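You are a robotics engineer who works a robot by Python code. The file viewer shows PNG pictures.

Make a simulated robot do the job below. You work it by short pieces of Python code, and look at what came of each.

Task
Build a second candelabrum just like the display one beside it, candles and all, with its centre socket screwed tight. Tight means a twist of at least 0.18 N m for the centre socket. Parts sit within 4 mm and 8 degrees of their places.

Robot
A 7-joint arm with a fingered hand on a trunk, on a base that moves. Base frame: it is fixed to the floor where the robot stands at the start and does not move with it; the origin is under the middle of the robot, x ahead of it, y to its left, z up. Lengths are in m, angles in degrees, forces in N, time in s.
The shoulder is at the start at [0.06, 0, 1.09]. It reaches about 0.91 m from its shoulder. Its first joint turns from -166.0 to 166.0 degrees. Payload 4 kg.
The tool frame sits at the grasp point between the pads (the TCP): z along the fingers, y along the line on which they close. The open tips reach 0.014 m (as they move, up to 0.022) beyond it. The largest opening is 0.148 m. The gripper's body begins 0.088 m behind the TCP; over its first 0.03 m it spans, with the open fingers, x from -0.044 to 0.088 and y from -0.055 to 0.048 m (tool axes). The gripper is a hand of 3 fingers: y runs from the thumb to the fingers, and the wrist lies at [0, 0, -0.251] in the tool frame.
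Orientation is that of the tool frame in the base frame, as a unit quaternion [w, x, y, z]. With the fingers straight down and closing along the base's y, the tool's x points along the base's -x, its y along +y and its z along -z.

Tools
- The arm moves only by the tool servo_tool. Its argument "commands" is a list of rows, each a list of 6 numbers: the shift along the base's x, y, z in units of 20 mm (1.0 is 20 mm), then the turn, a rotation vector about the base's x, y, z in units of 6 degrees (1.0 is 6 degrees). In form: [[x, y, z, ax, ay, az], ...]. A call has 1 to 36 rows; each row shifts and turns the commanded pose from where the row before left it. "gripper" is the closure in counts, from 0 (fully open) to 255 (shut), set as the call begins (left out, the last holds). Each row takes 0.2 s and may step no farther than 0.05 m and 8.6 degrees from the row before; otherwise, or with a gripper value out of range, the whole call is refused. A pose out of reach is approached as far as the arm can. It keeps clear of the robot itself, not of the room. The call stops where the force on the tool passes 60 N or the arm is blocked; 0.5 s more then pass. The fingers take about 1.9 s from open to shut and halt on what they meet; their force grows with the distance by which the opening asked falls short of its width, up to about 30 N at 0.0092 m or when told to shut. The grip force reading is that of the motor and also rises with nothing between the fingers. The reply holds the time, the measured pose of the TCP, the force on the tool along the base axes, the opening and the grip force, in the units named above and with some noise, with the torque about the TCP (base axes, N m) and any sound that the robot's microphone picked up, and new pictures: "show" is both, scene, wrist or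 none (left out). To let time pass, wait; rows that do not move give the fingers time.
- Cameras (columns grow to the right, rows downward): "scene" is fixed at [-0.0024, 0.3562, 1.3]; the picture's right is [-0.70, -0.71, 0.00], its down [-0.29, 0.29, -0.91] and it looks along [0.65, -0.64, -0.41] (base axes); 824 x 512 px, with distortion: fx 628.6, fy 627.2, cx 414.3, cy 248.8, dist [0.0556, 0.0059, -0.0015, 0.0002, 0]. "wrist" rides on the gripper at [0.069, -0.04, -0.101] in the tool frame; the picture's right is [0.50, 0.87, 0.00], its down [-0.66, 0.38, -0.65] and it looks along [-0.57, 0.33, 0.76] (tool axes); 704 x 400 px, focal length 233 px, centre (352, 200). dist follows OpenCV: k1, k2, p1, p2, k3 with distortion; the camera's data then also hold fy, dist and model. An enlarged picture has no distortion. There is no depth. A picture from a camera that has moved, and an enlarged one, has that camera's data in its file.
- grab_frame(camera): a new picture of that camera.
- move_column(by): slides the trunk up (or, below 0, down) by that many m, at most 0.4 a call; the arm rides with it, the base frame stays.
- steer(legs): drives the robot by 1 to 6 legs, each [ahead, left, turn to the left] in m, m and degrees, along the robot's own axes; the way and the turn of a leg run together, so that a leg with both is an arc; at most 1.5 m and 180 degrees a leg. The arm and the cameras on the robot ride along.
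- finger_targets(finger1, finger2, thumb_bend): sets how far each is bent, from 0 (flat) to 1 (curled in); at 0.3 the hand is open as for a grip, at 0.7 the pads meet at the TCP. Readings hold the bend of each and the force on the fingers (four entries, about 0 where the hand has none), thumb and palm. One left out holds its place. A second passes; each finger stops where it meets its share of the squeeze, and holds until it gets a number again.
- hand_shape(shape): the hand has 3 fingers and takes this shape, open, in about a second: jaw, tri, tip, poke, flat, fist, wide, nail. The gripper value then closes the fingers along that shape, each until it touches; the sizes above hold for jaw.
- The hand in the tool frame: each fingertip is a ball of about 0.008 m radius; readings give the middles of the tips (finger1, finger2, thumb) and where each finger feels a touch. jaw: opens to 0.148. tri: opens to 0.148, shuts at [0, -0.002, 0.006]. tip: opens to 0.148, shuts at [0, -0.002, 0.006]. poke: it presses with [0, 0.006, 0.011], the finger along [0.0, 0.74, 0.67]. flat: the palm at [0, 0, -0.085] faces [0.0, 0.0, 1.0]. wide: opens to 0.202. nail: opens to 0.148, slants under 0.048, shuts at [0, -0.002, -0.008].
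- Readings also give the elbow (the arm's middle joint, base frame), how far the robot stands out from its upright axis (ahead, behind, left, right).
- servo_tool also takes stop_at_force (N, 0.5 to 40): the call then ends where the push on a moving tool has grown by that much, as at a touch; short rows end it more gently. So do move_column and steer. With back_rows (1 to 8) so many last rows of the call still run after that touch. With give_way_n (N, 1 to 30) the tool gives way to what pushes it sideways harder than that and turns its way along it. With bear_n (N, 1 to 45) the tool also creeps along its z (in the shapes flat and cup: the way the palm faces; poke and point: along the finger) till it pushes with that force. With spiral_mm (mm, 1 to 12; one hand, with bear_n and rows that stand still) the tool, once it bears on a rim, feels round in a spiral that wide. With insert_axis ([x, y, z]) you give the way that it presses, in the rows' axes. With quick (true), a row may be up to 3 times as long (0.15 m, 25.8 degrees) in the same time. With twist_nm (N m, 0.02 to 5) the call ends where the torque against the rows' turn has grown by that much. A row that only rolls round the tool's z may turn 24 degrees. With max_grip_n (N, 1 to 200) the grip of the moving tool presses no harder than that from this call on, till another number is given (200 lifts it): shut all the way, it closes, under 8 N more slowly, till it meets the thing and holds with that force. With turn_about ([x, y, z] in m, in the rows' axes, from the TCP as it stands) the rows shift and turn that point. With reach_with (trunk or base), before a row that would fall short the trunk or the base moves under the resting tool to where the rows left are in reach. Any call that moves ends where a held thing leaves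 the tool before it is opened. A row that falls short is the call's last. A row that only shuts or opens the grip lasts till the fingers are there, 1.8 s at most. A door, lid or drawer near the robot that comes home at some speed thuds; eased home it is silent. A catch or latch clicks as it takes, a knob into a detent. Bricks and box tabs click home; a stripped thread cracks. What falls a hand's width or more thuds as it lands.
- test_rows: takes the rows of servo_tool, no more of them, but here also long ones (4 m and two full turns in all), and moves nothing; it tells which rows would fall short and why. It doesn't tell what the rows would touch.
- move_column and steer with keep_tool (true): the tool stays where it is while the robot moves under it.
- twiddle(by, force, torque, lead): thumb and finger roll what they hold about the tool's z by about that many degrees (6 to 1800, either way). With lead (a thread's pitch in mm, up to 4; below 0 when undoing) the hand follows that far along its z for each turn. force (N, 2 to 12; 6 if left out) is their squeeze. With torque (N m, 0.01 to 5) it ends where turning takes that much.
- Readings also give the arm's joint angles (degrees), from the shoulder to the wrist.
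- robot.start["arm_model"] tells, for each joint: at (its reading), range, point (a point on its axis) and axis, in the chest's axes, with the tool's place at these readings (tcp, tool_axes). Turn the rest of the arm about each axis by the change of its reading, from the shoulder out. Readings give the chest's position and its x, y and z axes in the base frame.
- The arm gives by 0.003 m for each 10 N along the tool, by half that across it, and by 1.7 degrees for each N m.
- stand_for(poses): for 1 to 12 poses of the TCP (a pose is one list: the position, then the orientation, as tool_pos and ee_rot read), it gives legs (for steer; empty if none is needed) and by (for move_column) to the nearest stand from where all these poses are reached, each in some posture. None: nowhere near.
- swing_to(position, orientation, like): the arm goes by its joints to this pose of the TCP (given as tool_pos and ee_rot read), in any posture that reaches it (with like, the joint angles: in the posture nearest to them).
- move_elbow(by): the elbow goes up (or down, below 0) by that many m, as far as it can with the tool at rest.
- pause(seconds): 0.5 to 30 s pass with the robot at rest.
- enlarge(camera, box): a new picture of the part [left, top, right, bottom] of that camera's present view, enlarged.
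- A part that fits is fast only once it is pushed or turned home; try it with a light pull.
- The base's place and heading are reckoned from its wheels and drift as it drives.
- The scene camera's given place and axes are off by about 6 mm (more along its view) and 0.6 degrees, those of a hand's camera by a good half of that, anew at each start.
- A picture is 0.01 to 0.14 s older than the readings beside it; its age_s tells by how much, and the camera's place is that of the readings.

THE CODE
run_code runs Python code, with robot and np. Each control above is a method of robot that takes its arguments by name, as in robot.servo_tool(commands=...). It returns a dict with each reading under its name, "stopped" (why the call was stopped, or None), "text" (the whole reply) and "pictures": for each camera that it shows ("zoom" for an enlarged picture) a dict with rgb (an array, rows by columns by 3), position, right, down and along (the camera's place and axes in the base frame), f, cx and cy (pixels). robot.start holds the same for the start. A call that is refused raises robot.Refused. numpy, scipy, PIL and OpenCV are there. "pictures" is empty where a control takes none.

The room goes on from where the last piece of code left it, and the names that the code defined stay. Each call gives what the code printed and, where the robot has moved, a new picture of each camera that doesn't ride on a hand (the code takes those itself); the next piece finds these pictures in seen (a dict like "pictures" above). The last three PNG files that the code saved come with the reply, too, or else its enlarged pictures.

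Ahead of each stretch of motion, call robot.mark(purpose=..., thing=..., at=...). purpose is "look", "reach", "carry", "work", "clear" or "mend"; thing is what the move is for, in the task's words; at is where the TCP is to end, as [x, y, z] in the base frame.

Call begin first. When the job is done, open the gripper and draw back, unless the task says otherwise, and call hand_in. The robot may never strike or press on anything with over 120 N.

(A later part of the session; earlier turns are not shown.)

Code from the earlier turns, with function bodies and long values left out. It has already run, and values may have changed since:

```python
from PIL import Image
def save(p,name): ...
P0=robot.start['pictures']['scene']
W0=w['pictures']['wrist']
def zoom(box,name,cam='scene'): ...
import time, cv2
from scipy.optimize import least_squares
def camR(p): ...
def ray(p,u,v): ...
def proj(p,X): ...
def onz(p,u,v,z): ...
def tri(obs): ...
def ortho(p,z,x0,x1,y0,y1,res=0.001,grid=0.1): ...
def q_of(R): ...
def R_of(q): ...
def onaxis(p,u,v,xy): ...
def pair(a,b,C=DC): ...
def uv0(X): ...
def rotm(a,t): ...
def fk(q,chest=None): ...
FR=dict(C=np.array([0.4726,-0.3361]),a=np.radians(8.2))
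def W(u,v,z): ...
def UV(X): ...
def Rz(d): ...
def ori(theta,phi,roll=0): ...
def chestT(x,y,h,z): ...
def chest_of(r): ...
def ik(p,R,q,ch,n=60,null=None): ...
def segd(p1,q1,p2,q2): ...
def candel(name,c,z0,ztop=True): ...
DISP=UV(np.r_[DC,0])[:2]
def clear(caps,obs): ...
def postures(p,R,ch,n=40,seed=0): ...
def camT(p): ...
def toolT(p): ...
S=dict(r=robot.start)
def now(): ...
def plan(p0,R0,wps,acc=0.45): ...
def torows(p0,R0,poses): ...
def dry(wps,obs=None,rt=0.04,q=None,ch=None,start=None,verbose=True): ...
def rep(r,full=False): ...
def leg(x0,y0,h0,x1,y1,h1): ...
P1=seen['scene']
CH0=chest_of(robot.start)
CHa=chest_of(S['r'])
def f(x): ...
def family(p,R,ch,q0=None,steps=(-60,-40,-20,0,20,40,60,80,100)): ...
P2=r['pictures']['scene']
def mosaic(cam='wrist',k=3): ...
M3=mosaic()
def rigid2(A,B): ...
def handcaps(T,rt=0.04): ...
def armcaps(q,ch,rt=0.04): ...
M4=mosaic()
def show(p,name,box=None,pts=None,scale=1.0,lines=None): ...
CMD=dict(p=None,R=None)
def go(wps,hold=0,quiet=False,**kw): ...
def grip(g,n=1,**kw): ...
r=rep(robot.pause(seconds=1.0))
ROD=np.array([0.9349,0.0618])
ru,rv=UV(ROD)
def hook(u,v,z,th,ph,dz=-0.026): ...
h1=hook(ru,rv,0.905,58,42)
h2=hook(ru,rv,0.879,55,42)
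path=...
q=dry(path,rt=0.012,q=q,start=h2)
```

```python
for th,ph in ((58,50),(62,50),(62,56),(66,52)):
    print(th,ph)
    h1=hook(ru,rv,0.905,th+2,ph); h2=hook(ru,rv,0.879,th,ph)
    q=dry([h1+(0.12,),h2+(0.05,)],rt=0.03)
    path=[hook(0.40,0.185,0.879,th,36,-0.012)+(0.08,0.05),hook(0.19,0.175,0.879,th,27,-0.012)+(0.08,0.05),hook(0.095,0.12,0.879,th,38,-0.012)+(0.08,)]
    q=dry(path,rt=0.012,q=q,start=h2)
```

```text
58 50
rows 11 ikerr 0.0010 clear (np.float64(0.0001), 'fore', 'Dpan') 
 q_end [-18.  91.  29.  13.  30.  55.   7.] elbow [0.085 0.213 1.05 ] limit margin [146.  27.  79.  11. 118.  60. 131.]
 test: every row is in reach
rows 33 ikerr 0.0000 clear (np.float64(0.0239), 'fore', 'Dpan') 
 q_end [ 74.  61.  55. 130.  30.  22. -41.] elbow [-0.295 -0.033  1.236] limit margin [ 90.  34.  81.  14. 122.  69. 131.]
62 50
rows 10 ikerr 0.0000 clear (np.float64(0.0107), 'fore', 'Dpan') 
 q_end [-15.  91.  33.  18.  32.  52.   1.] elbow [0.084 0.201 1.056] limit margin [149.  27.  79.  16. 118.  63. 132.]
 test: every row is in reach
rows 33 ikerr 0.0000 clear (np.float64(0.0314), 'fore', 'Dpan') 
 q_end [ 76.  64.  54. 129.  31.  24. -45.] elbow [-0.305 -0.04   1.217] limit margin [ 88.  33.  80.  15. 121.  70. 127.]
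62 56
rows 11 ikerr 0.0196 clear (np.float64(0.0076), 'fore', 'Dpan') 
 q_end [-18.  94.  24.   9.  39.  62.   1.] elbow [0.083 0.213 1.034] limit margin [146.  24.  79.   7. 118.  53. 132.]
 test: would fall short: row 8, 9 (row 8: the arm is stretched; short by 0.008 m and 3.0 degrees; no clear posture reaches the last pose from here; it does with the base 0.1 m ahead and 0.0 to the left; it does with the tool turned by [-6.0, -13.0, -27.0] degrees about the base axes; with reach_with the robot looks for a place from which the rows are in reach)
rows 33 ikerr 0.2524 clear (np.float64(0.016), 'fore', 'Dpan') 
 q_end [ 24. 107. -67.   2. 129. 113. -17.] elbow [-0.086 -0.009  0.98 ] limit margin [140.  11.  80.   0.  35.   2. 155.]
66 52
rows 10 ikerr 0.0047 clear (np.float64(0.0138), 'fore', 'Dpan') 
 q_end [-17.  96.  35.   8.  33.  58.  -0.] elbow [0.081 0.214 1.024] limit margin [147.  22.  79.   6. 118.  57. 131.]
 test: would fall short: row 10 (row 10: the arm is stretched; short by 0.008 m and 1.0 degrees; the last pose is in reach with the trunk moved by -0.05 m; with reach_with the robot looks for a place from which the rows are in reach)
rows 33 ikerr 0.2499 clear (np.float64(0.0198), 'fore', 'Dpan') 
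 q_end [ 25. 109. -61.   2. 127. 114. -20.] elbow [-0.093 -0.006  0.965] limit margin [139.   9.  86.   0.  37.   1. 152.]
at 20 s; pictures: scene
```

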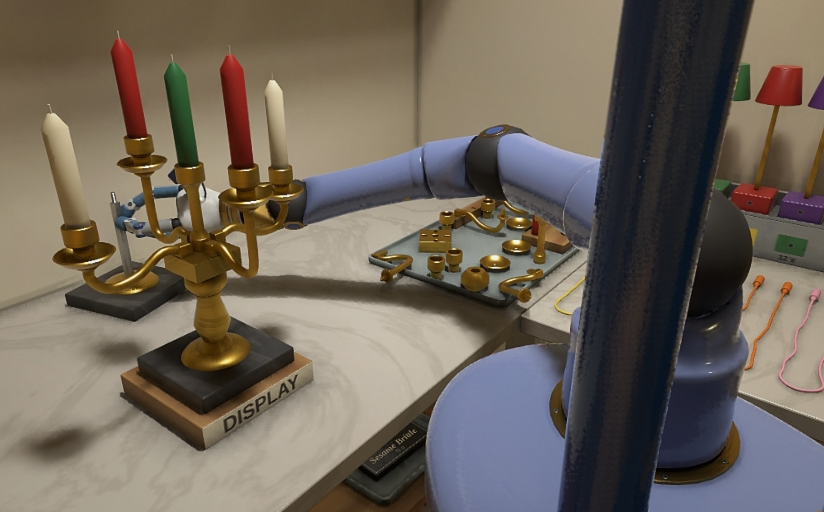

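```python
for th,ph in ((68,42),(68,45)):
    print(th,ph)
    h1=hook(ru,rv,0.91,th+4,ph,-0.022); h2=hook(ru,rv,0.882,th,ph,-0.022)
    q=dry([h1+(0.12,),h2+(0.05,)],rt=0.03)
    path=[hook(0.40,0.19,0.882,th,36,-0.009)+(0.08,0.05),hook(0.19,0.175,0.882,th-4,27,-0.009)+(0.08,0.05),hook(0.095,0.12,0.882,th-8,38,-0.009)+(0.08,)]
    q=dry(path,rt=0.012,q=q,start=h2)
```

```text
68 42
rows 7 ikerr 0.0000 clear (np.float64(0.0382), 'fore', 'Dpan') 
 q_end [ -5.  84.  44.  47.  40.  30. -15.] elbow [0.069 0.145 1.099] limit margin [153.  28.  79.  45. 118.  85. 132.]
 test: every row is in reach
rows 32 ikerr 0.0000 clear (np.float64(0.0466), 'cam', 'Dpan') 
 q_end [ 74.  61.  53. 130.  35.  25. -46.] elbow [-0.296 -0.033  1.237] limit margin [ 90.  33.  79.  15. 120.  86. 124.]
68 45
rows 8 ikerr 0.0000 clear (np.float64(0.0376), 'fore', 'Dpan') 
 q_end [ -6.  86.  43.  41.  38.  36. -12.] elbow [0.072 0.154 1.09 ] limit margin [152.  28.  79.  39. 118.  79. 132.]
 test: every row is in reach
rows 33 ikerr 0.0000 clear (np.float64(0.0469), 'cam', 'Dpan') 
 q_end [ 75.  61.  53. 130.  34.  25. -46.] elbow [-0.296 -0.033  1.236] limit margin [ 89.  33.  79.  14. 121.  81. 124.]
at 20 s; pictures: scene
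```

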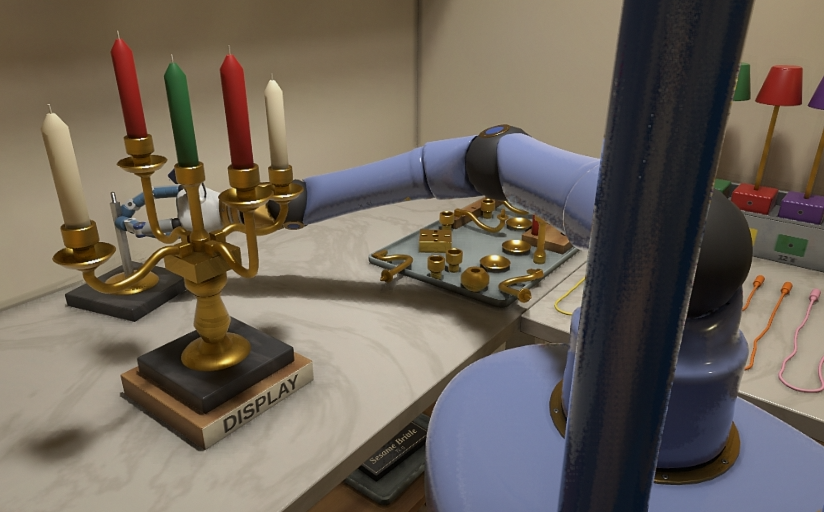

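```python
th,ph=68,43
h1=hook(ru,rv,0.905,th+4,ph,-0.022); h2=hook(ru,rv,0.882,th,ph,-0.022)
robot.mark(purpose='mend',thing='candelabrum base',at=[float(x) for x in h2[0]])
r=grip(175)
r=go([h1+(0.12,)])
r=go([h2+(0.03,)],hold=2,gripper=255)
W8=zoom([200,40,500,330],'w8.png','wrist'); Z8=zoom([50,190,230,325],'z8.png')
```

```text
t 22.3 stop None | uv [0.5168 0.2983 0.9446] F [-0.1, -0.3, 0.3] T [-0.03, -0.01, 0.01] gap 0.0467 grip 0.0 ff [0.1, 0.0, 0.1, 0.1, 0.0, 0.0] 
  q [14.1, 92.1, 72.1, 68.8, 46.1, 16.6, -44.3] elbow [0.019 0.056 1.067] chest z 1.0902 tips [[0.0272, 0.0155, 0.0063], [-0.0257, 0.0164, 0.0061], [-0.0003, -0.032, 0.006]]
  extra {'mean force': [0.49, -0.13, 0.24], "joints allow a turn about the tool's z of": [230.0, -210.0]}
t 23.8 stop None | uv [0.5434 0.3192 0.9037] F [-0.3, 1.5, 0.5] T [0.0, 0.01, 0.03] gap 0.0461 grip 0.1 ff [0.0, 0.1, 0.0, 0.0, 0.0, 0.0] 
  q [-2.3, 84.4, 48.8, 48.0, 40.9, 31.3, -19.0] elbow [0.067 0.135 1.098] chest z 1.0902 tips [[0.0274, 0.0148, 0.006], [-0.0257, 0.0164, 0.0061], [0.0001, -0.0304, 0.0058]]
  extra {"joints allow a turn about the tool's z of": [200.0, -190.0]}
  err mm [ 1.1 -0.1 -1.3] deg [ 0.04 -0.14  0.07]
t 25.6 stop None | uv [0.5424 0.3196 0.8815] F [-0.3, 0.4, 0.2] T [0.01, 0.01, 0.03] gap 0.0001 grip 0.0 ff [0.1, 0.0, 0.1, 0.1, 0.1, 0.1] 
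  q [-4.5, 84.2, 44.7, 46.4, 39.4, 31.0, -14.9] elbow [0.068 0.144 1.097] chest z 1.0902 tips [[0.01, 0.0051, 0.0068], [-0.0087, 0.006, 0.0061], [0.0, -0.005, 0.0072]]
  extra {'mean force': [0.21, 0.18, 0.0], "joints allow a turn about the tool's z of": [190.0, -190.0]}
  err mm [ 0.3  0.6 -0.5] deg [ 0.03 -0.07 -0.42]
at 26 s; pictures: scene, w8.png, z8.png
```

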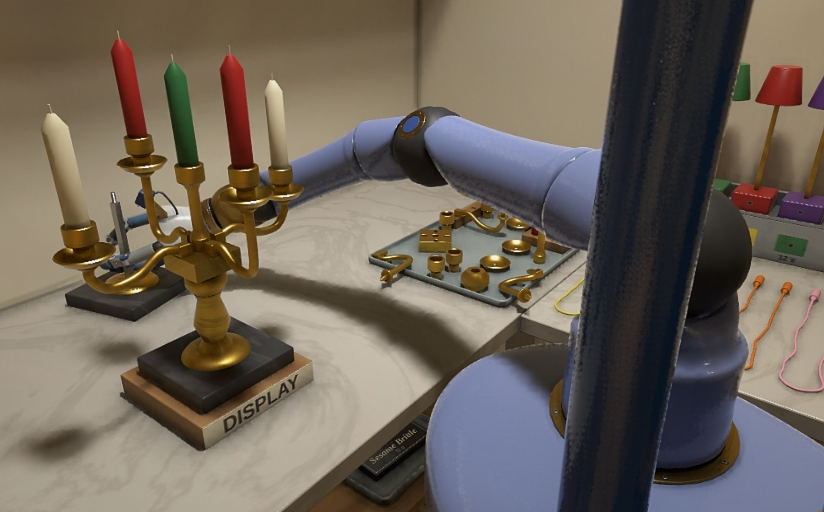

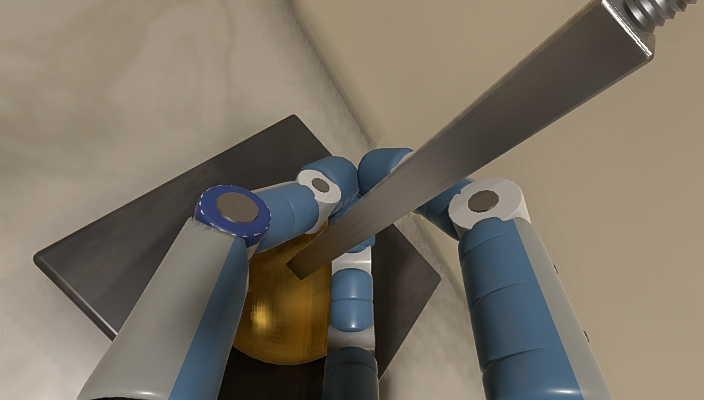

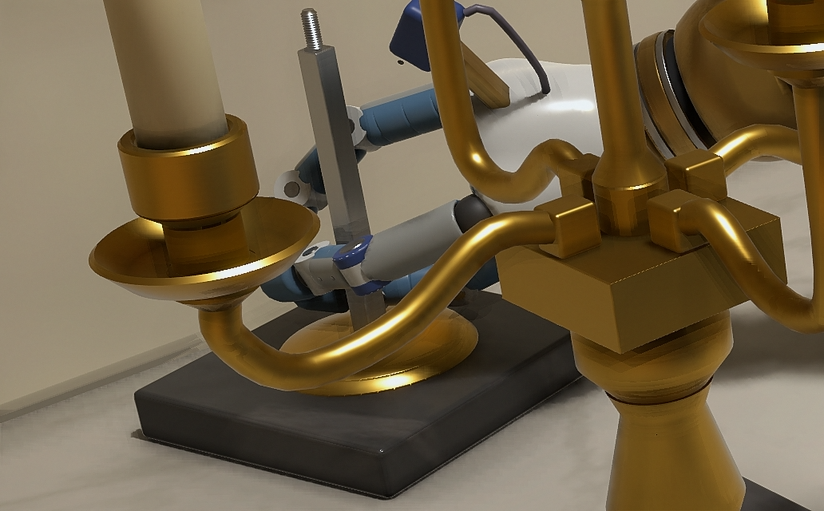

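```python
robot.mark(purpose='carry',thing='candelabrum base',at=[float(x) for x in hook(0.095,0.12,0.882,60,38,-0.009)[0]])
r=go([hook(0.485,0.274,0.882,68,42,-0.009)+(0.05,)])
W8=zoom([200,40,500,330],'w8.png','wrist'); Z8=zoom([70,190,290,335],'z8.png')
```

```text
t 27.4 stop None | uv [0.498  0.2783 0.8813] F [3.6, 5.9, 0.0] T [0.01, -0.07, 0.03] gap 0.0001 grip 29.7 ff [0.0, 0.0, 0.1, 0.1, 1.6, 0.0] 
  q [8.0, 80.9, 50.0, 63.7, 40.8, 26.2, -24.1] elbow [0.038 0.081 1.12 ] chest z 1.0902 tips [[0.0066, 0.0042, 0.0058], [-0.0047, 0.0054, 0.0048], [-0.0003, -0.0037, 0.0059]]
  extra {'touch': [None, None, [-0.0008, -0.0076, -0.0154]], "joints allow a turn about the tool's z of": [210.0, -210.0]}
  err mm [ 1.4  4.2 -0.7] deg [ 0.11 -0.28 -0.04]
at 27 s; pictures: scene, w8.png, z8.png
```

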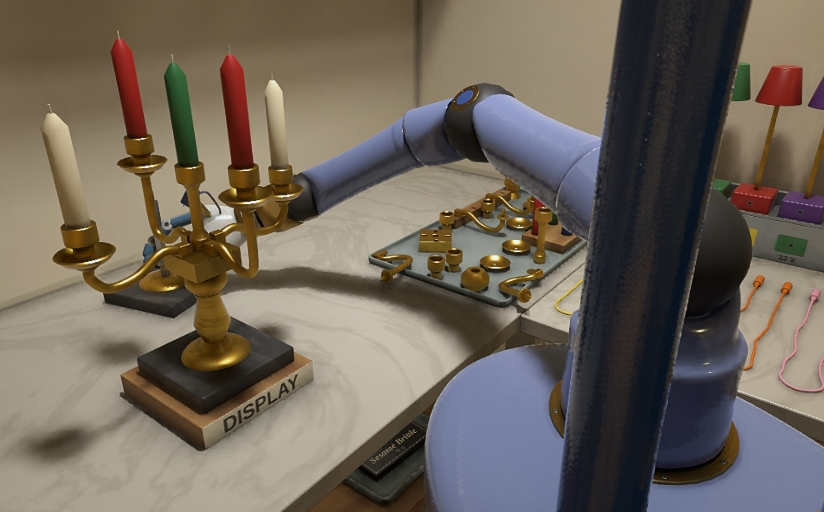

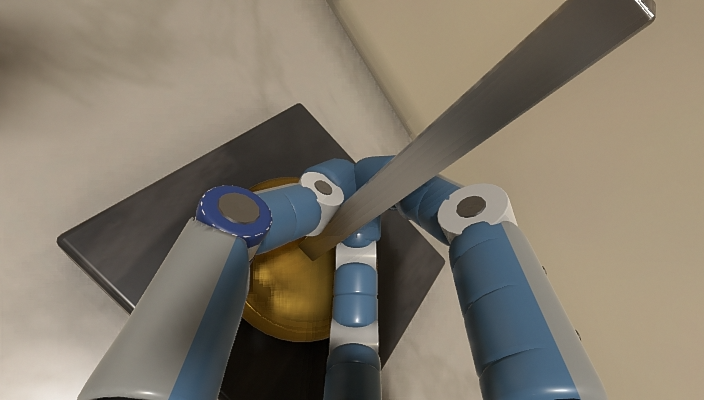

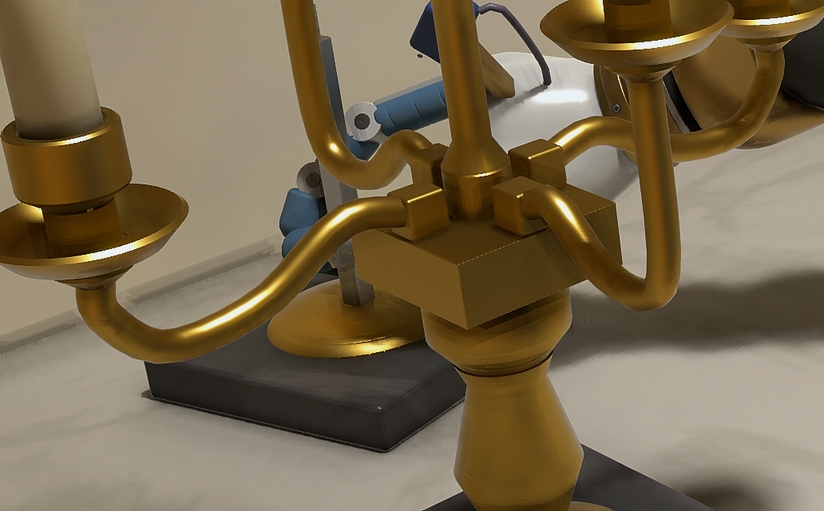

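```python
r=go([hook(0.405,0.197,0.882,68,36,-0.012)+(0.1,0.04),hook(0.33,0.182,0.882,66,29,-0.012)+(0.1,)])
M9=mosaic(); show(M9,'m9.png',scale=0.5); Z9=zoom([200,170,440,320],'z9.png')
```

```text
t 30.0 stop None | uv [0.3439 0.181  0.8801] F [5.7, 1.0, 0.0] T [0.01, -0.07, 0.03] gap 0.0001 grip 29.9 ff [0.0, 0.0, 0.0, 0.0, 0.0, 0.1] 
  q [45.9, 84.9, 68.3, 107.7, 40.7, -2.5, -41.9] elbow [-0.133 -0.05   1.105] chest z 1.0902 tips [[0.0055, 0.0053, 0.0049], [-0.0047, 0.0054, 0.0048], [-0.0003, -0.0028, 0.0061]]
  extra {"joints allow a turn about the tool's z of": [270.0, -270.0]}
  err mm [ 0.9 -0.1 -1.9] deg [-0.2  -0.26  0.03]
at 30 s; pictures: scene, m9.png, z9.png
```

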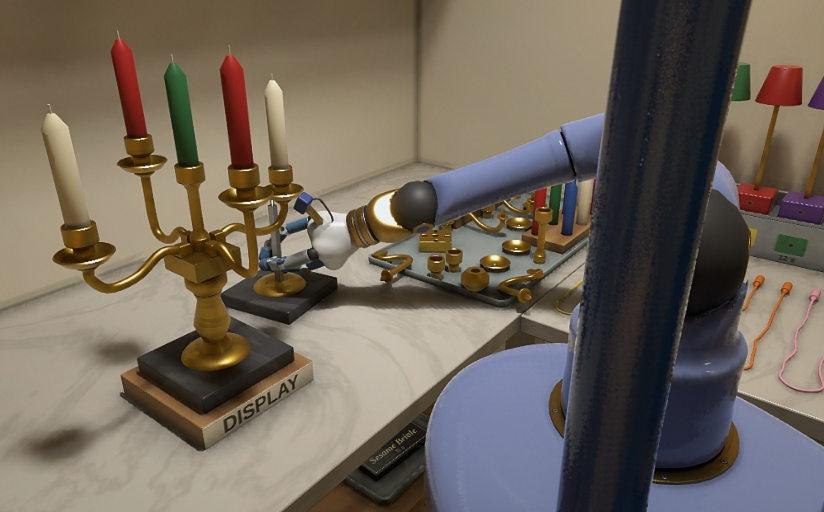

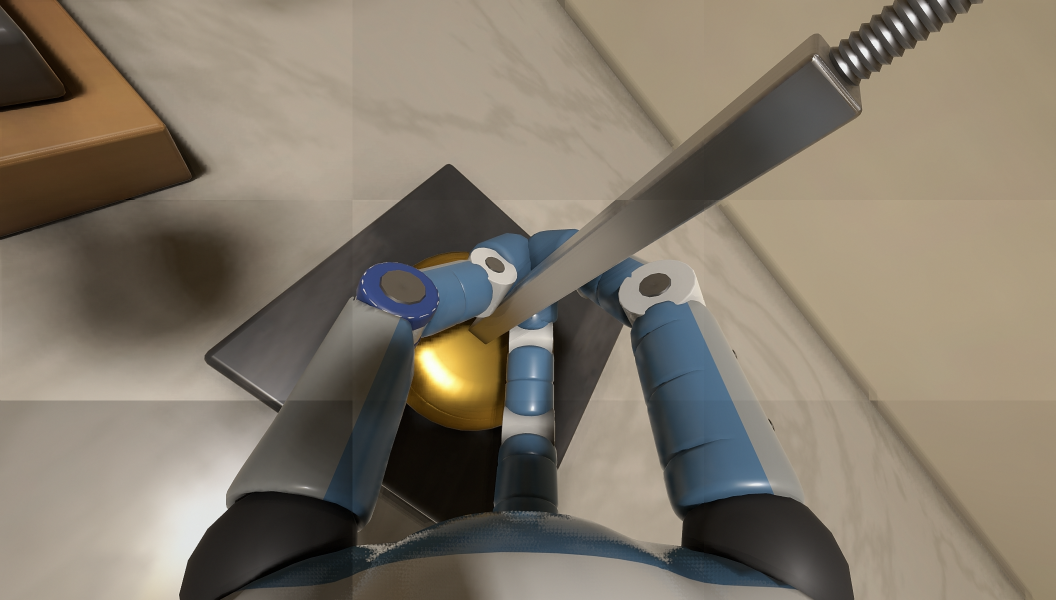

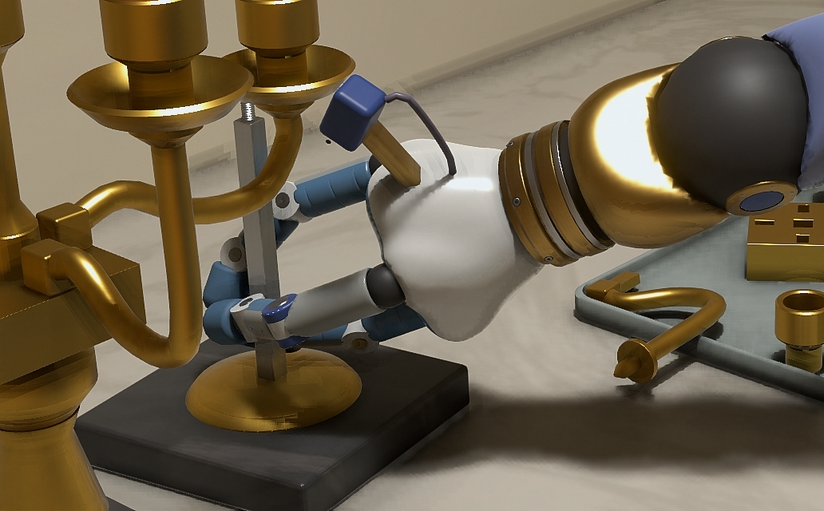

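```python
def uvs(X): 
    a=np.radians(8.2); d=np.array(X[:2])-[0.4726,-0.3361]; return np.array([d[0]*np.cos(a)+d[1]*np.sin(a),-d[0]*np.sin(a)+d[1]*np.cos(a)])
c=[uvs(onz(Z9,*p,0.84)) for p in [(73,418),(303,487),(467,366)]]; print(c,(c[0]+c[2])/2,np.degrees(np.arctan2(*(c[0]-c[1])[::-1])),np.degrees(np.arctan2(*(c[2]-c[1])[::-1])))
print('tipA',uvs([0.6799,-0.237]))
path=[hook(0.185,0.172,0.882,63,27,-0.014)+(0.1,0.04),hook(0.095,0.12,0.882,60,38,-0.014)+(0.08,)]
q=dry(path,rt=0.012)
```

```text
[array([0.3893, 0.25  ]), array([0.2589, 0.2293]), array([0.2833, 0.1029])] [0.3363 0.1764] 9.021731180032024 -79.09864766627881
tipA [0.2193 0.0685]
rows 15 ikerr 0.0000 clear (np.float64(0.0446), 'cam', 'Dpan') 
 q_end [ 75.  61.  54. 130.  33.  23. -44.] elbow [-0.296 -0.034  1.232] limit margin [ 89.  33.  78.  14. 124.  92. 127.]
 test: every row is in reach
at 30 s; pictures: scene
```

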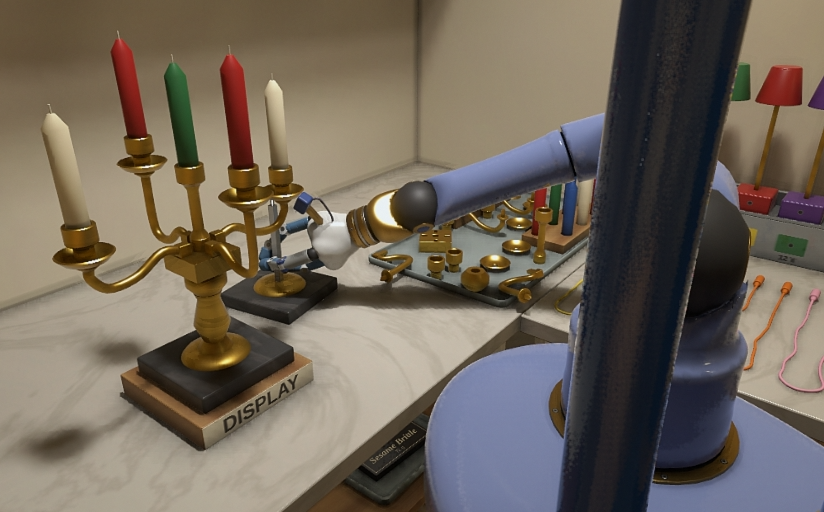

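```python
r=go(path)
M10=mosaic(); show(M10,'m10.png',scale=0.5); Z10=zoom([300,200,540,400],'z10.png')
```

```text
t 33.3 stop None | uv [0.1094 0.1255 0.882 ] F [5.4, 4.6, 0.7] T [-0.05, -0.06, -0.04] gap 0.0001 grip 29.8 ff [0.0, 0.0, 0.0, 0.0, 1.4, 0.1] 
  q [75.1, 62.1, 54.7, 130.7, 33.3, 22.3, -45.4] elbow [-0.299 -0.038  1.229] chest z 1.0904 tips [[0.0061, 0.0042, 0.0047], [-0.0025, 0.0072, 0.0054], [-0.0003, -0.0028, 0.0061]]
  extra {'touch': [None, None, [-0.0007, -0.0081, -0.0135]], "joints allow a turn about the tool's z of": [250.0, -220.0]}
  err mm [-0.1  3.6  0. ] deg [-0.14 -0.46 -0.4 ]
at 33 s; pictures: scene, m10.png, z10.png
```

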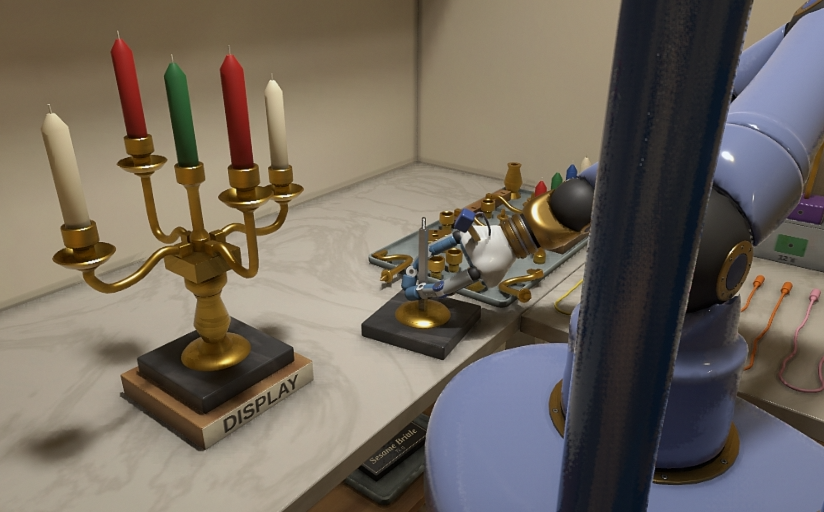

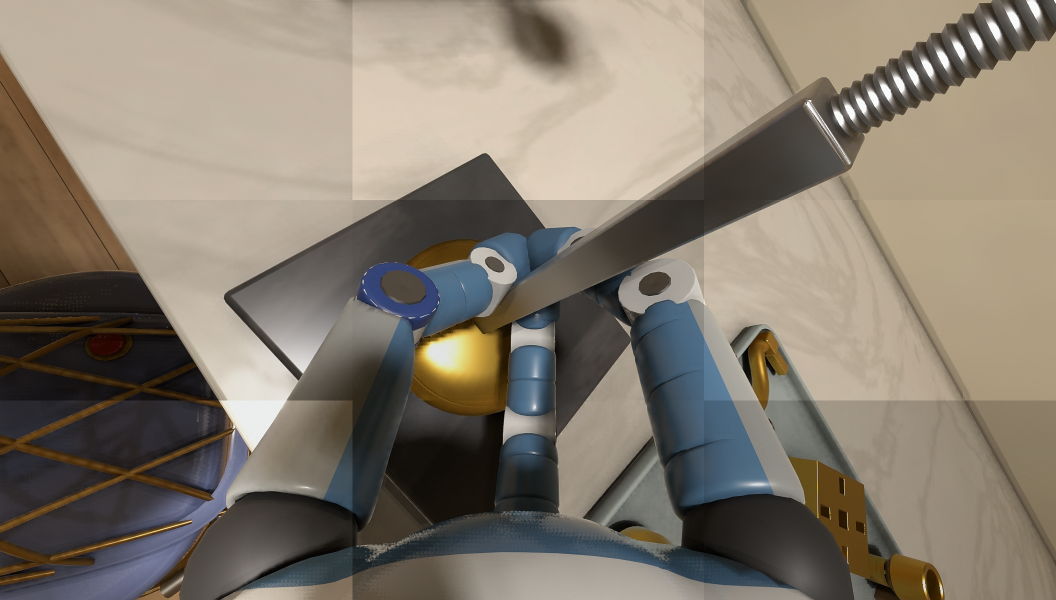

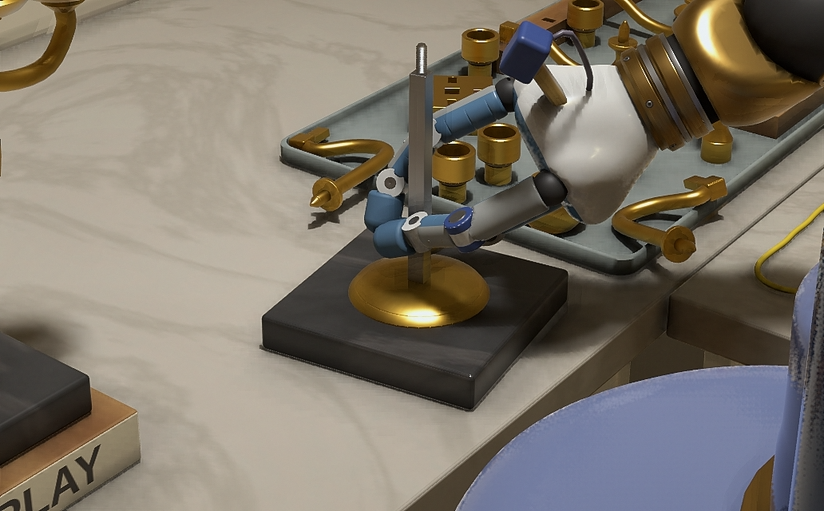

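```python
c=[uvs(onz(Z10,*p,0.84)) for p in [(262,316),(471,377),(568,270)]]; print(c,(c[0]+c[2])/2,np.degrees(np.arctan2(*(c[0]-c[1])[::-1])),np.degrees(np.arctan2(*(c[2]-c[1])[::-1])))
CHb=chest_of(S['r'])
pts=[(P0,CH0,[(640,462),(600,461),(565,464),(520,479),(495,497),(483,511)]),(P1,CHa,[(565,392),(520,406),(487,438),(468,480),(462,511)]),(W0,CH0,[(457,150),(462,110),(480,62),(505,22),(522,0),(463,190),(474,213)]),
 (P2,CHb,[(560,343),(520,346),(480,359),(450,385),(432,420),(426,465),(431,511),(750,405),(790,424),(823,448)])]
def f(x):
    o=[]
    for p,ch,l in pts:
        for u,v in l:
            X=np.linalg.inv(ch)@np.r_[onz(p,u,v,x[0]),1]; o.append(((abs(X[0]-x[1])/x[2])**x[4]+(abs(X[1])/x[3])**x[4])**(1/x[4])*0.2-0.2)
    return o
r_=least_squares(f,[0.88,0.0,0.24,0.18,2.5]); print(r_.x,r_.fun.round(3))
x=r_.x; t=np.linspace(0,2*np.pi,200); ex=x[1]+x[2]*np.sign(np.cos(t))*abs(np.cos(t))**(2/x[4]); ey=x[3]*np.sign(np.sin(t))*abs(np.sin(t))**(2/x[4])
for a in (29,-61): print(a,(ex*np.cos(np.radians(a))+ey*np.sin(np.radians(a))).max())
Wk=zoom([0,150,200,400],'wk.png','wrist')
```

```text
[array([0.1547, 0.1873]), array([0.0276, 0.1673]), array([0.0475, 0.0401])] [0.1011 0.1137] 8.940977439853786 -81.10522289727595
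[   0.8818 -471.0437  471.3051   25.5181    1.5054] [ 0. -0. -0. -0. -0. -0.  0.  0.  0.  0.  0. -0. -0. -0. -0. -0. -0.  0.  0. -0.  0.  0.  0.  0.  0. -0. -0. -0.]
29 0.2286158059114125
-61 0.2018412927628119
at 33 s; pictures: wk.png
```

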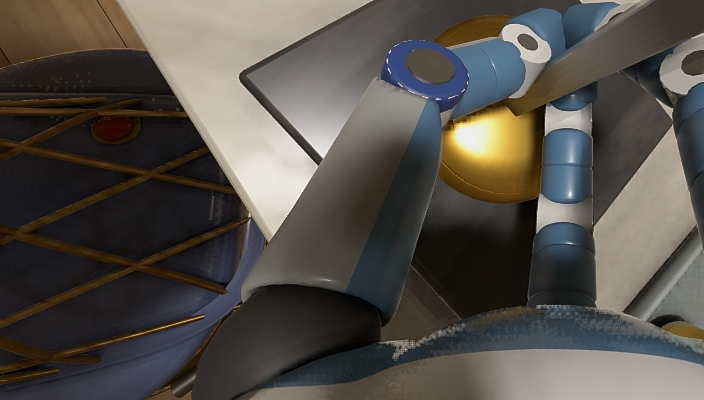

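```python
FR['C']=np.array([0.4732,-0.3368]); FR['a']=np.radians(9.1)
BU=np.array([0.101,0.114])
def vcap(n,u,v,z0,z1,r): return (n,W(u,v,z0),W(u,v,z1),r)
CANDLES=dict(red1=(0.105,-0.253),green=(0.105,-0.318),blue1=(0.105,-0.384),cream1=(0.105,-0.448),blue2=(0.06,-0.285),cream2=(0.06,-0.351),red2=(0.06,-0.416))
def mkobs(extra=(),skip=()):
    o=candel('D',DISP,0.87)+[vcap(n,*c,0.83,0.945,0.011) for n,c in CANDLES.items()]+[vcap('rod',*BU,0.85,0.99,0.007),vcap('cs',0.062,-0.183,0.83,0.91,0.015)]+list(extra)
    return [x for x in o if x[0] not in skip]
OBS=mkobs()
p0,R0=CMD['p'],CMD['R']
wps=[(p0-R0[:,2]*0.065,R0,0.15,0.02),(W(0.06,-0.02,1.01),ori(55,0),0.22,0.05),(W(0.12,-0.20,1.05),ori(50,-50),0.22)]
dry(wps,obs=mkobs(skip=('rod',)),rt=0.05); dry(wps[1:],start=wps[0][:2],rt=0.05)
```

```text
rows 17 ikerr 0.0000 clear (np.float64(0.0673), 'f2', 'red1') 
 q_end [ 81.  44.  78. 114.  75. -36. -12.] elbow [-0.296  0.029  1.327] limit margin [ 59.  58.  63.  10.  89.  79. 127.]
 test: every row is in reach
rows 15 ikerr 0.0000 clear (np.float64(0.0174), 'f1', 'rod') 
 q_end [ 81.  44.  78. 114.  75. -36. -12.] elbow [-0.297  0.028  1.327] limit margin [ 59.  66.  63.  10.  89.  79. 130.]
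at 33 s; pictures: scene
```

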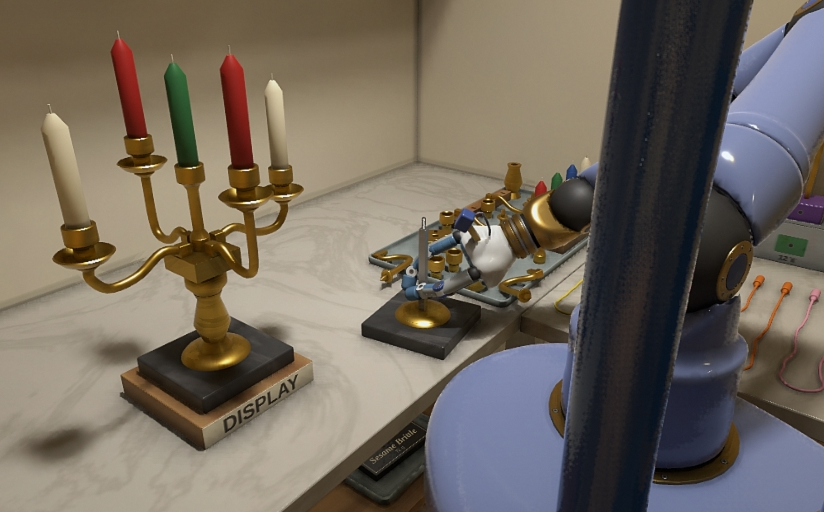

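```python
up=p0+[0,0,0.045]+R0[:,2]*[0.004,0.004,0]
wps=[(up,R0,0.05,0.008),(up-R0[:,2]*0.07,R0,0.15,0.02),(W(0.06,-0.03,1.03),ori(55,0),0.22,0.05),(W(0.12,-0.20,1.05),ori(50,-50),0.22)]
robot.mark(purpose='clear',thing='candelabrum base',at=[float(x) for x in wps[-1][0]])
r=go(wps,gripper=125)
M11=mosaic(); show(M11,'m11.png',scale=0.6)
ch=chest_of(S['r']); h=np.degrees(np.arctan2(ch[1,0],ch[0,0])); print(UV(ch[:3,3]),h,S['r']['stands out'])
```

```text
t 38.2 stop None | uv [ 0.1188 -0.2     1.0496] F [0.0, 0.6, 0.1] T [0.01, 0.0, 0.0] gap 0.0757 grip 0.1 ff [0.0, 0.0, 0.1, 0.0, 0.0, 0.0] 
  q [79.3, 40.7, 74.9, 114.2, 76.3, -33.1, -10.5] elbow [-0.287  0.039  1.342] chest z 1.0903 tips [[0.0393, 0.0231, 0.0058], [-0.0407, 0.0225, 0.0057], [-0.0006, -0.0466, 0.0062]]
  extra {"joints allow a turn about the tool's z of": [230.0, -340.0]}
  err mm [-1.2 -0.2 -0.4] deg [-0.05  0.12 -0.14]
[-0.3015  0.2956  1.0903] -20.27975506546806 [0.643, 0.332, 0.318, 0.301]
at 38 s; pictures: scene, m11.png
```

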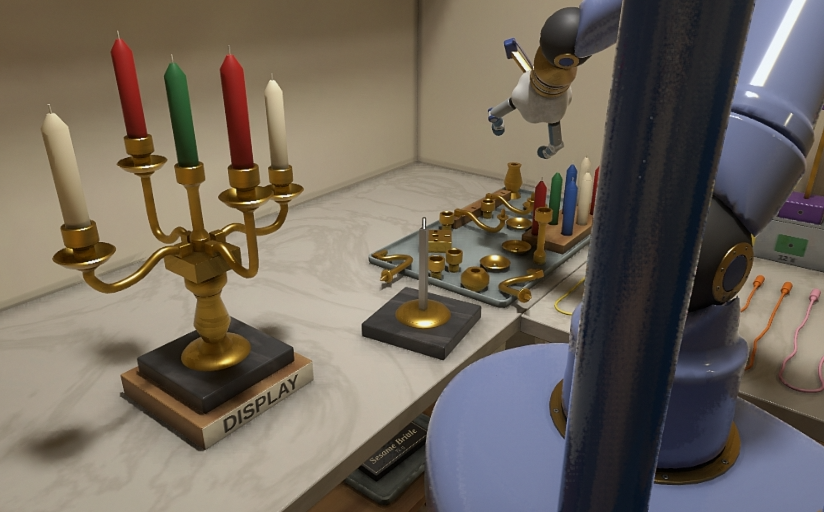

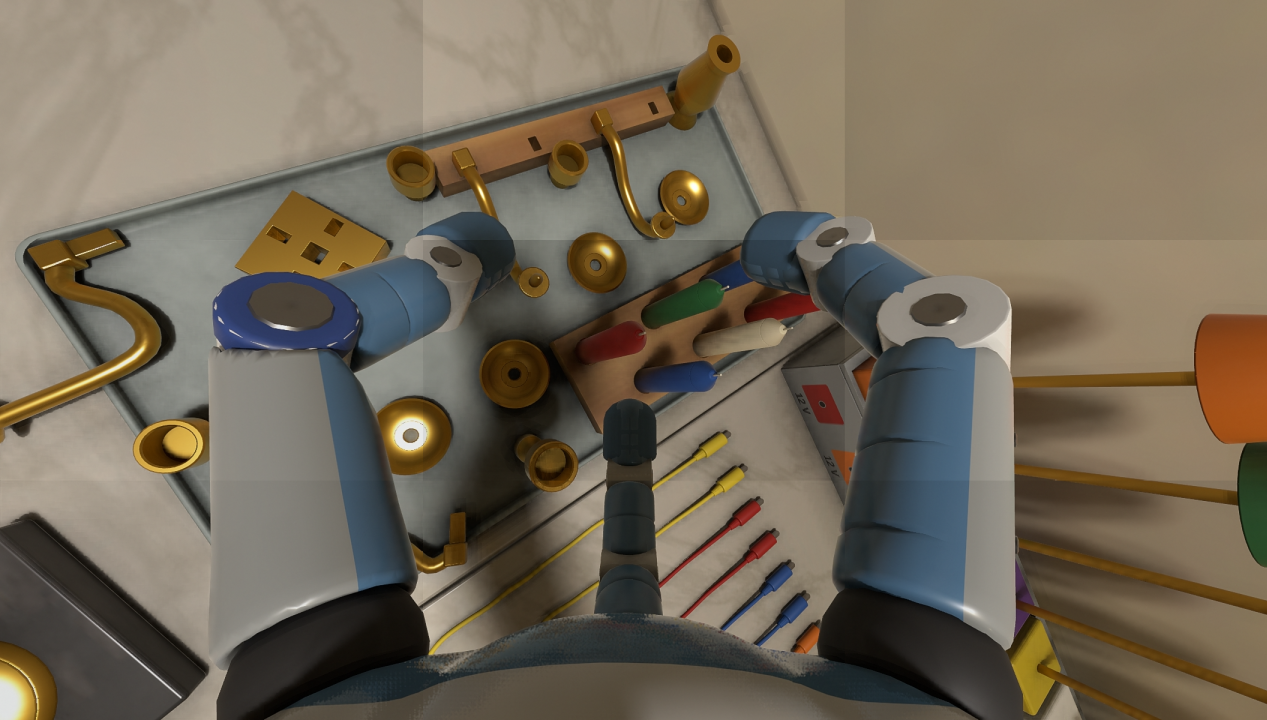

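```python
cen=W(-0.255,0.273,0); L3=leg(ch[0,3],ch[1,3],h,cen[0],cen[1],h); L3[2]=0; print(L3)
robot.mark(purpose='reach',thing='vase-shaped stem piece',at=[float(x) for x in W(0.258,-0.452,0.885)])
r=robot.steer(legs=[L3]); rep(r); print(r['stands out'],r['robot x, y, heading'],UV(r['chest position']))
CMD['p'],CMD['R']=now()
M12=mosaic(); show(M12,'m12.png',scale=0.6); print(S['r']['tool_pos'],CMD['p'])
```

```text
[0.051649286525792246, 0.0031295177960680987, 0]
t 39.5 stop None | uv [ 0.165  -0.2213  1.0502] F [-0.7, 0.0, 0.2] T [0.01, 0.03, 0.02] gap 0.0757 grip 0.0 ff [0.1, 0.1, 0.0, 0.0, 0.1, 0.0] 
  q [79.2, 40.7, 74.9, 114.2, 76.1, -33.1, -10.4] elbow [-0.241  0.019  1.341] chest z 1.0907 tips [[0.0393, 0.0231, 0.0058], [-0.0407, 0.0225, 0.0057], [-0.0006, -0.0466, 0.0062]]
[0.644, 0.338, 0.32, 0.298] [0.1817, -0.1044, -20.5] [-0.2537  0.2729  1.0907]
[0.6721, -0.5306, 1.0492] [ 0.6711 -0.5292  1.0502]
at 40 s; pictures: scene, m12.png
```

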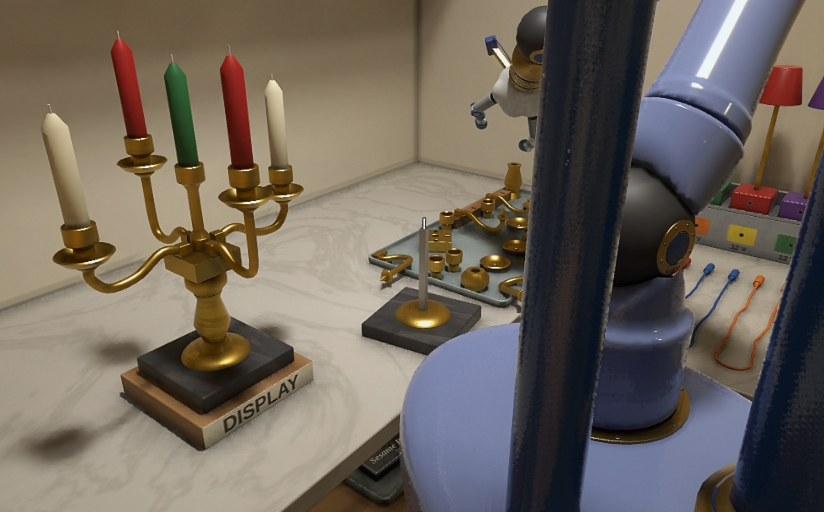

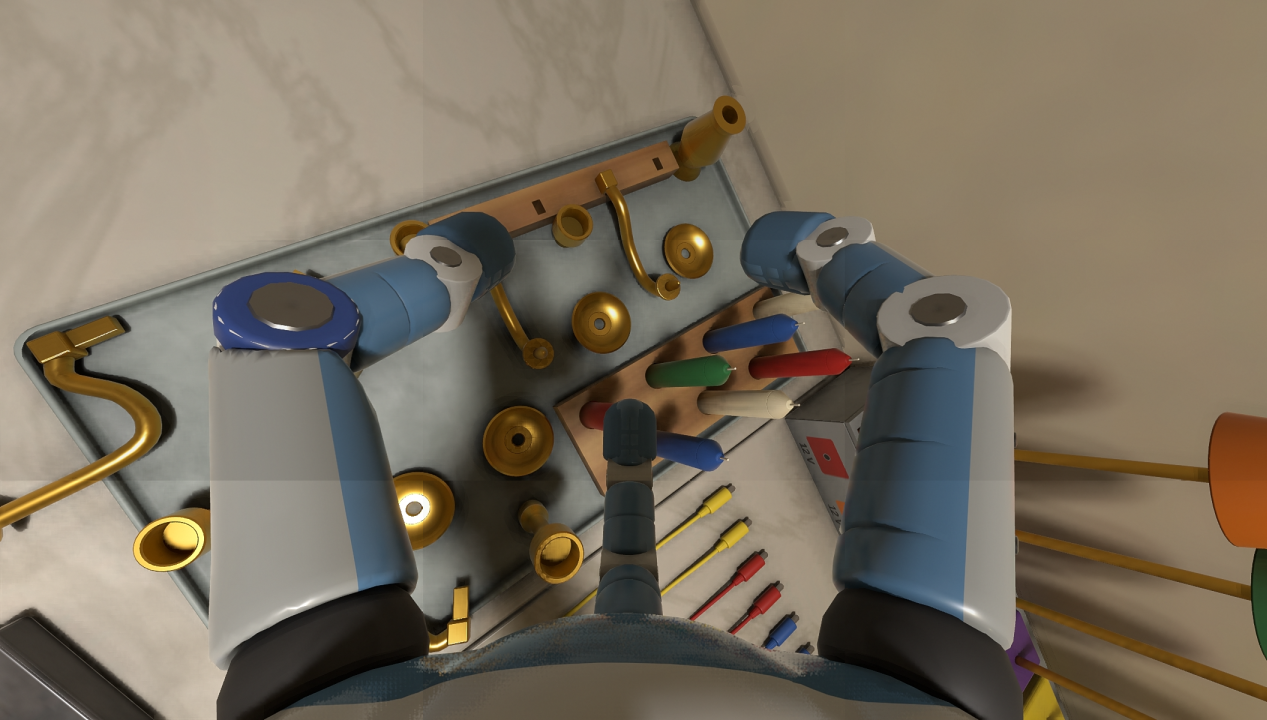

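```python
MS=mosaic('scene',3)
def hp_img(p,k=3,sig=10):
    im=np.asarray(p['rgb']).astype(np.float32)+1; g=np.log(im.mean(2)); H,Wd_=g.shape
    rg=im[...,0]/im[...,1]; gb=im[...,1]/im[...,2]
    m=((rg>0.99)&(rg<1.16)&(gb>1.0)&(gb<1.25)&(im.mean(2)>70)&(im.mean(2)<245)).astype(np.uint8)
    m=cv2.morphologyEx(m,cv2.MORPH_CLOSE,np.ones((3,3),np.uint8)); m=cv2.erode(m,np.ones((9,9),np.uint8)).astype(np.float32)
    o=np.zeros_like(g)
    for i in range(k):
        for j in range(k):
            s=(slice(i*H//k+(2 if i else 0),(i+1)*H//k-(2 if i<k-1 else 0)),slice(j*Wd_//k+(2 if j else 0),(j+1)*Wd_//k-(2 if j<k-1 else 0)))
            b=lambda x,sg:cv2.GaussianBlur(x,(0,0),sg)
            o[s]=(b(g[s]*m[s],1.5)/(b(m[s],1.5)+1e-3)-b(g[s]*m[s],sig)/(b(m[s],sig)+1e-3))*m[s]
    return np.clip(o,-0.04,0.04),m
GX=(0.40,1.15,-0.80,0.35); RES=0.0007
def ortho_hp(p,z=0.821,k=3,sig=12):
    xs=np.arange(GX[0],GX[1],RES); ys=np.arange(GX[2],GX[3],RES); XX,YY=np.meshgrid(xs,ys)
    P=np.stack([XX.ravel(),YY.ravel(),np.full(XX.size,z)],1); uv=(proj(p,P)-0.5).astype(np.float32)
    uv[(P-np.array(p['position']))@np.array(p['along'])<0.02]=-100
    h,m=hp_img(p,k,sig); f=lambda a:cv2.remap(a,uv[:,0].reshape(XX.shape),uv[:,1].reshape(XX.shape),cv2.INTER_LINEAR)
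    m=f(m); d=P-np.r_[FR['C'],0]; uu=(d[:,0]*np.cos(FR['a'])+d[:,1]*np.sin(FR['a'])).reshape(XX.shape); m*=(uu>0.02)&(uu<0.58)
    o=f(h)*m; b=lambda x,sg:cv2.GaussianBlur(x,(0,0),sg)
    o=(b(o,1.8)/(b(m,1.8)+1e-3)-b(o,9)/(b(m,9)+1e-3))*m
    return o.astype(np.float32),m.astype(np.float32)
VIEWS=dict(S=MS,M3=M3,M4=M4,M9=M9,M10=M10,M11=M11,M12=M12)
OH={n:ortho_hp(p) for n,p in VIEWS.items()}
Image.fromarray(cv2.resize(np.hstack([(128+OH[n][0]*5000).clip(0,255).astype(np.uint8) for n in ('S','M3','M11','M12')]),None,fx=0.4,fy=0.4,interpolation=cv2.INTER_AREA)).save('oh.png')
```

```text
at 40 s; pictures: oh.png
```

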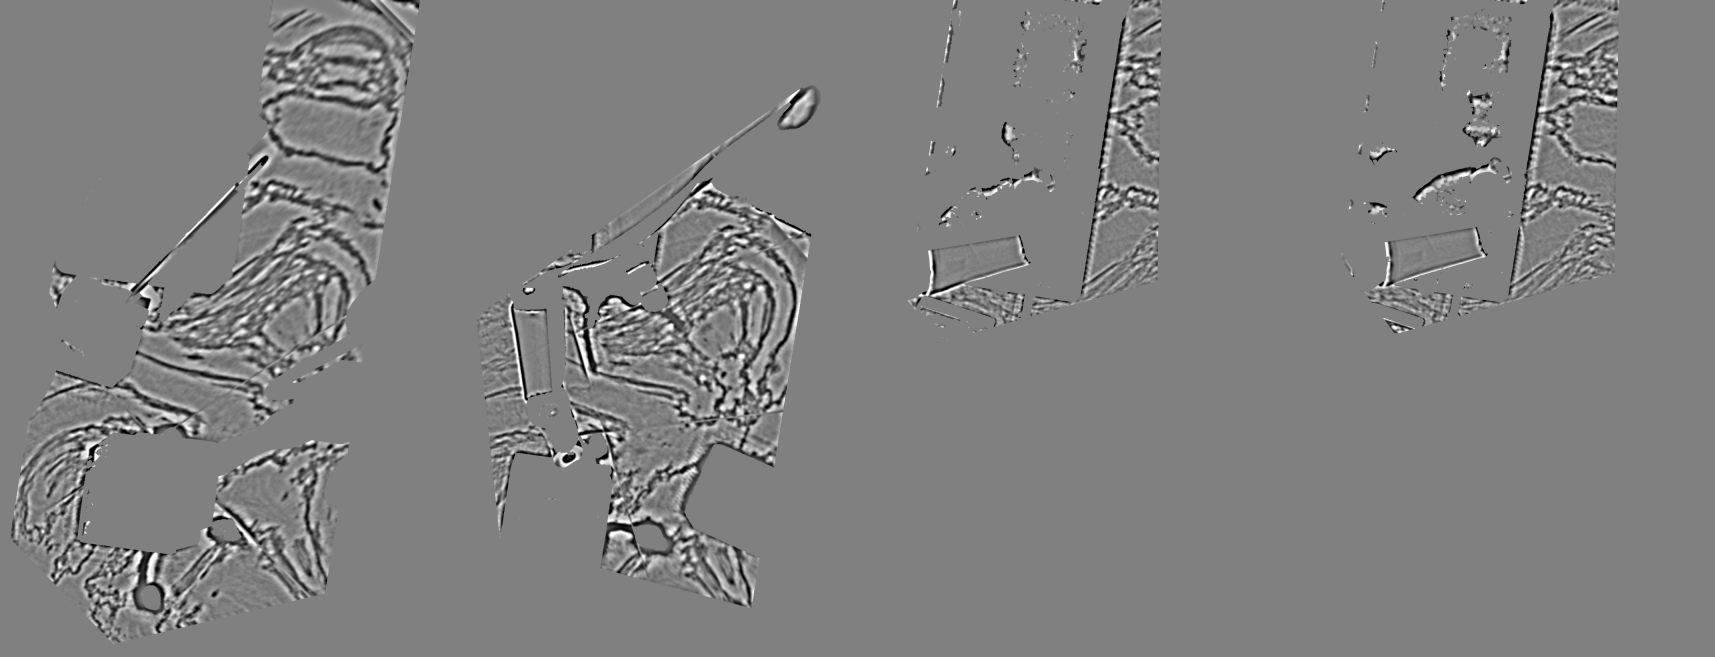

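```python
def match(A,B,step=40,h=36,sr=34,thr=0.72):
    (a,ma),(b,mb)=A,B; out=[]
    for i in range(h+sr,a.shape[0]-h-sr,step):
        for j in range(h+sr,a.shape[1]-h-sr,step):
            if ma[i-h:i+h+1,j-h:j+h+1].mean()<0.93 or mb[i-h:i+h+1,j-h:j+h+1].mean()<0.8: continue
            t=a[i-h:i+h+1,j-h:j+h+1]
            if t.std()<0.001: continue
            c=cv2.matchTemplate(b[i-h-sr:i+h+sr+1,j-h-sr:j+h+sr+1],t,cv2.TM_CCOEFF_NORMED); y,x=np.unravel_index(c.argmax(),c.shape)
            if c[y,x]<thr or min(y,x)<2 or max(y,x)>2*sr-2: continue
            g=np.array([c[y,x+1]-c[y,x-1],c[y+1,x]-c[y-1,x]])/2
            Hs=-np.array([[c[y,x+1]+c[y,x-1]-2*c[y,x],(c[y+1,x+1]+c[y-1,x-1]-c[y+1,x-1]-c[y-1,x+1])/4],[0,c[y+1,x]+c[y-1,x]-2*c[y,x]]]);Hs[1,0]=Hs[0,1]
            ev=np.linalg.eigvalsh(Hs)
            if ev[0]<0.15*ev[1]: continue
            d=np.linalg.solve(Hs,g)+[x-sr,y-sr]; p=np.array([GX[0]+j*RES,GX[2]+i*RES]); out.append((p,p+d*RES,c[y,x]))
    return out
MAT=[]
import itertools
def addmatches(pairs):
    for n,m in pairs:
        o=match(OH[n],OH[m])
        if len(o)>=3:
            D=np.array([q-p for p,q,c in o]); print(n,m,len(o),np.median(D,0)*1000)
            for p,q,c in o: MAT.append((n,proj(VIEWS[n],[*p,0.821])[0],m,proj(VIEWS[m],[*q,0.821])[0]))
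addmatches(itertools.combinations(VIEWS,2)); print(len(MAT))
```

```text
S M3 64 [-5.0774 13.6057]
S M4 9 [-9.8565 10.0279]
S M9 35 [-4.848  14.6481]
S M10 94 [-4.2461 15.038 ]
S M11 17 [ 4.3815 11.2757]
S M12 36 [ 4.7845 10.8059]
M3 M4 10 [ 0.3319 -3.1035]
M3 M9 28 [ 0.7424 -1.3673]
M3 M10 63 [0.8543 0.3727]
M3 M11 9 [ 6.2015 -1.8675]
M3 M12 17 [ 6.7728 -2.2236]
M9 M10 30 [-0.2286  0.518 ]
M10 M11 12 [ 6.7373 -3.1649]
M10 M12 23 [ 7.3185 -3.2495]
M11 M12 29 [-0.0405 -0.3803]
476
at 40 s; pictures: none, as the robot has not moved
```

```python
show(M11,'a.png',box=[600,30,1400,680],scale=1.5)
show(M12,'b.png',box=[750,130,1500,830],scale=1.5)
show(M11,'c.png',box=[0,280,1000,1000],scale=1.25)
```

```text
at 40 s; pictures: a.png, b.png, c.png
```

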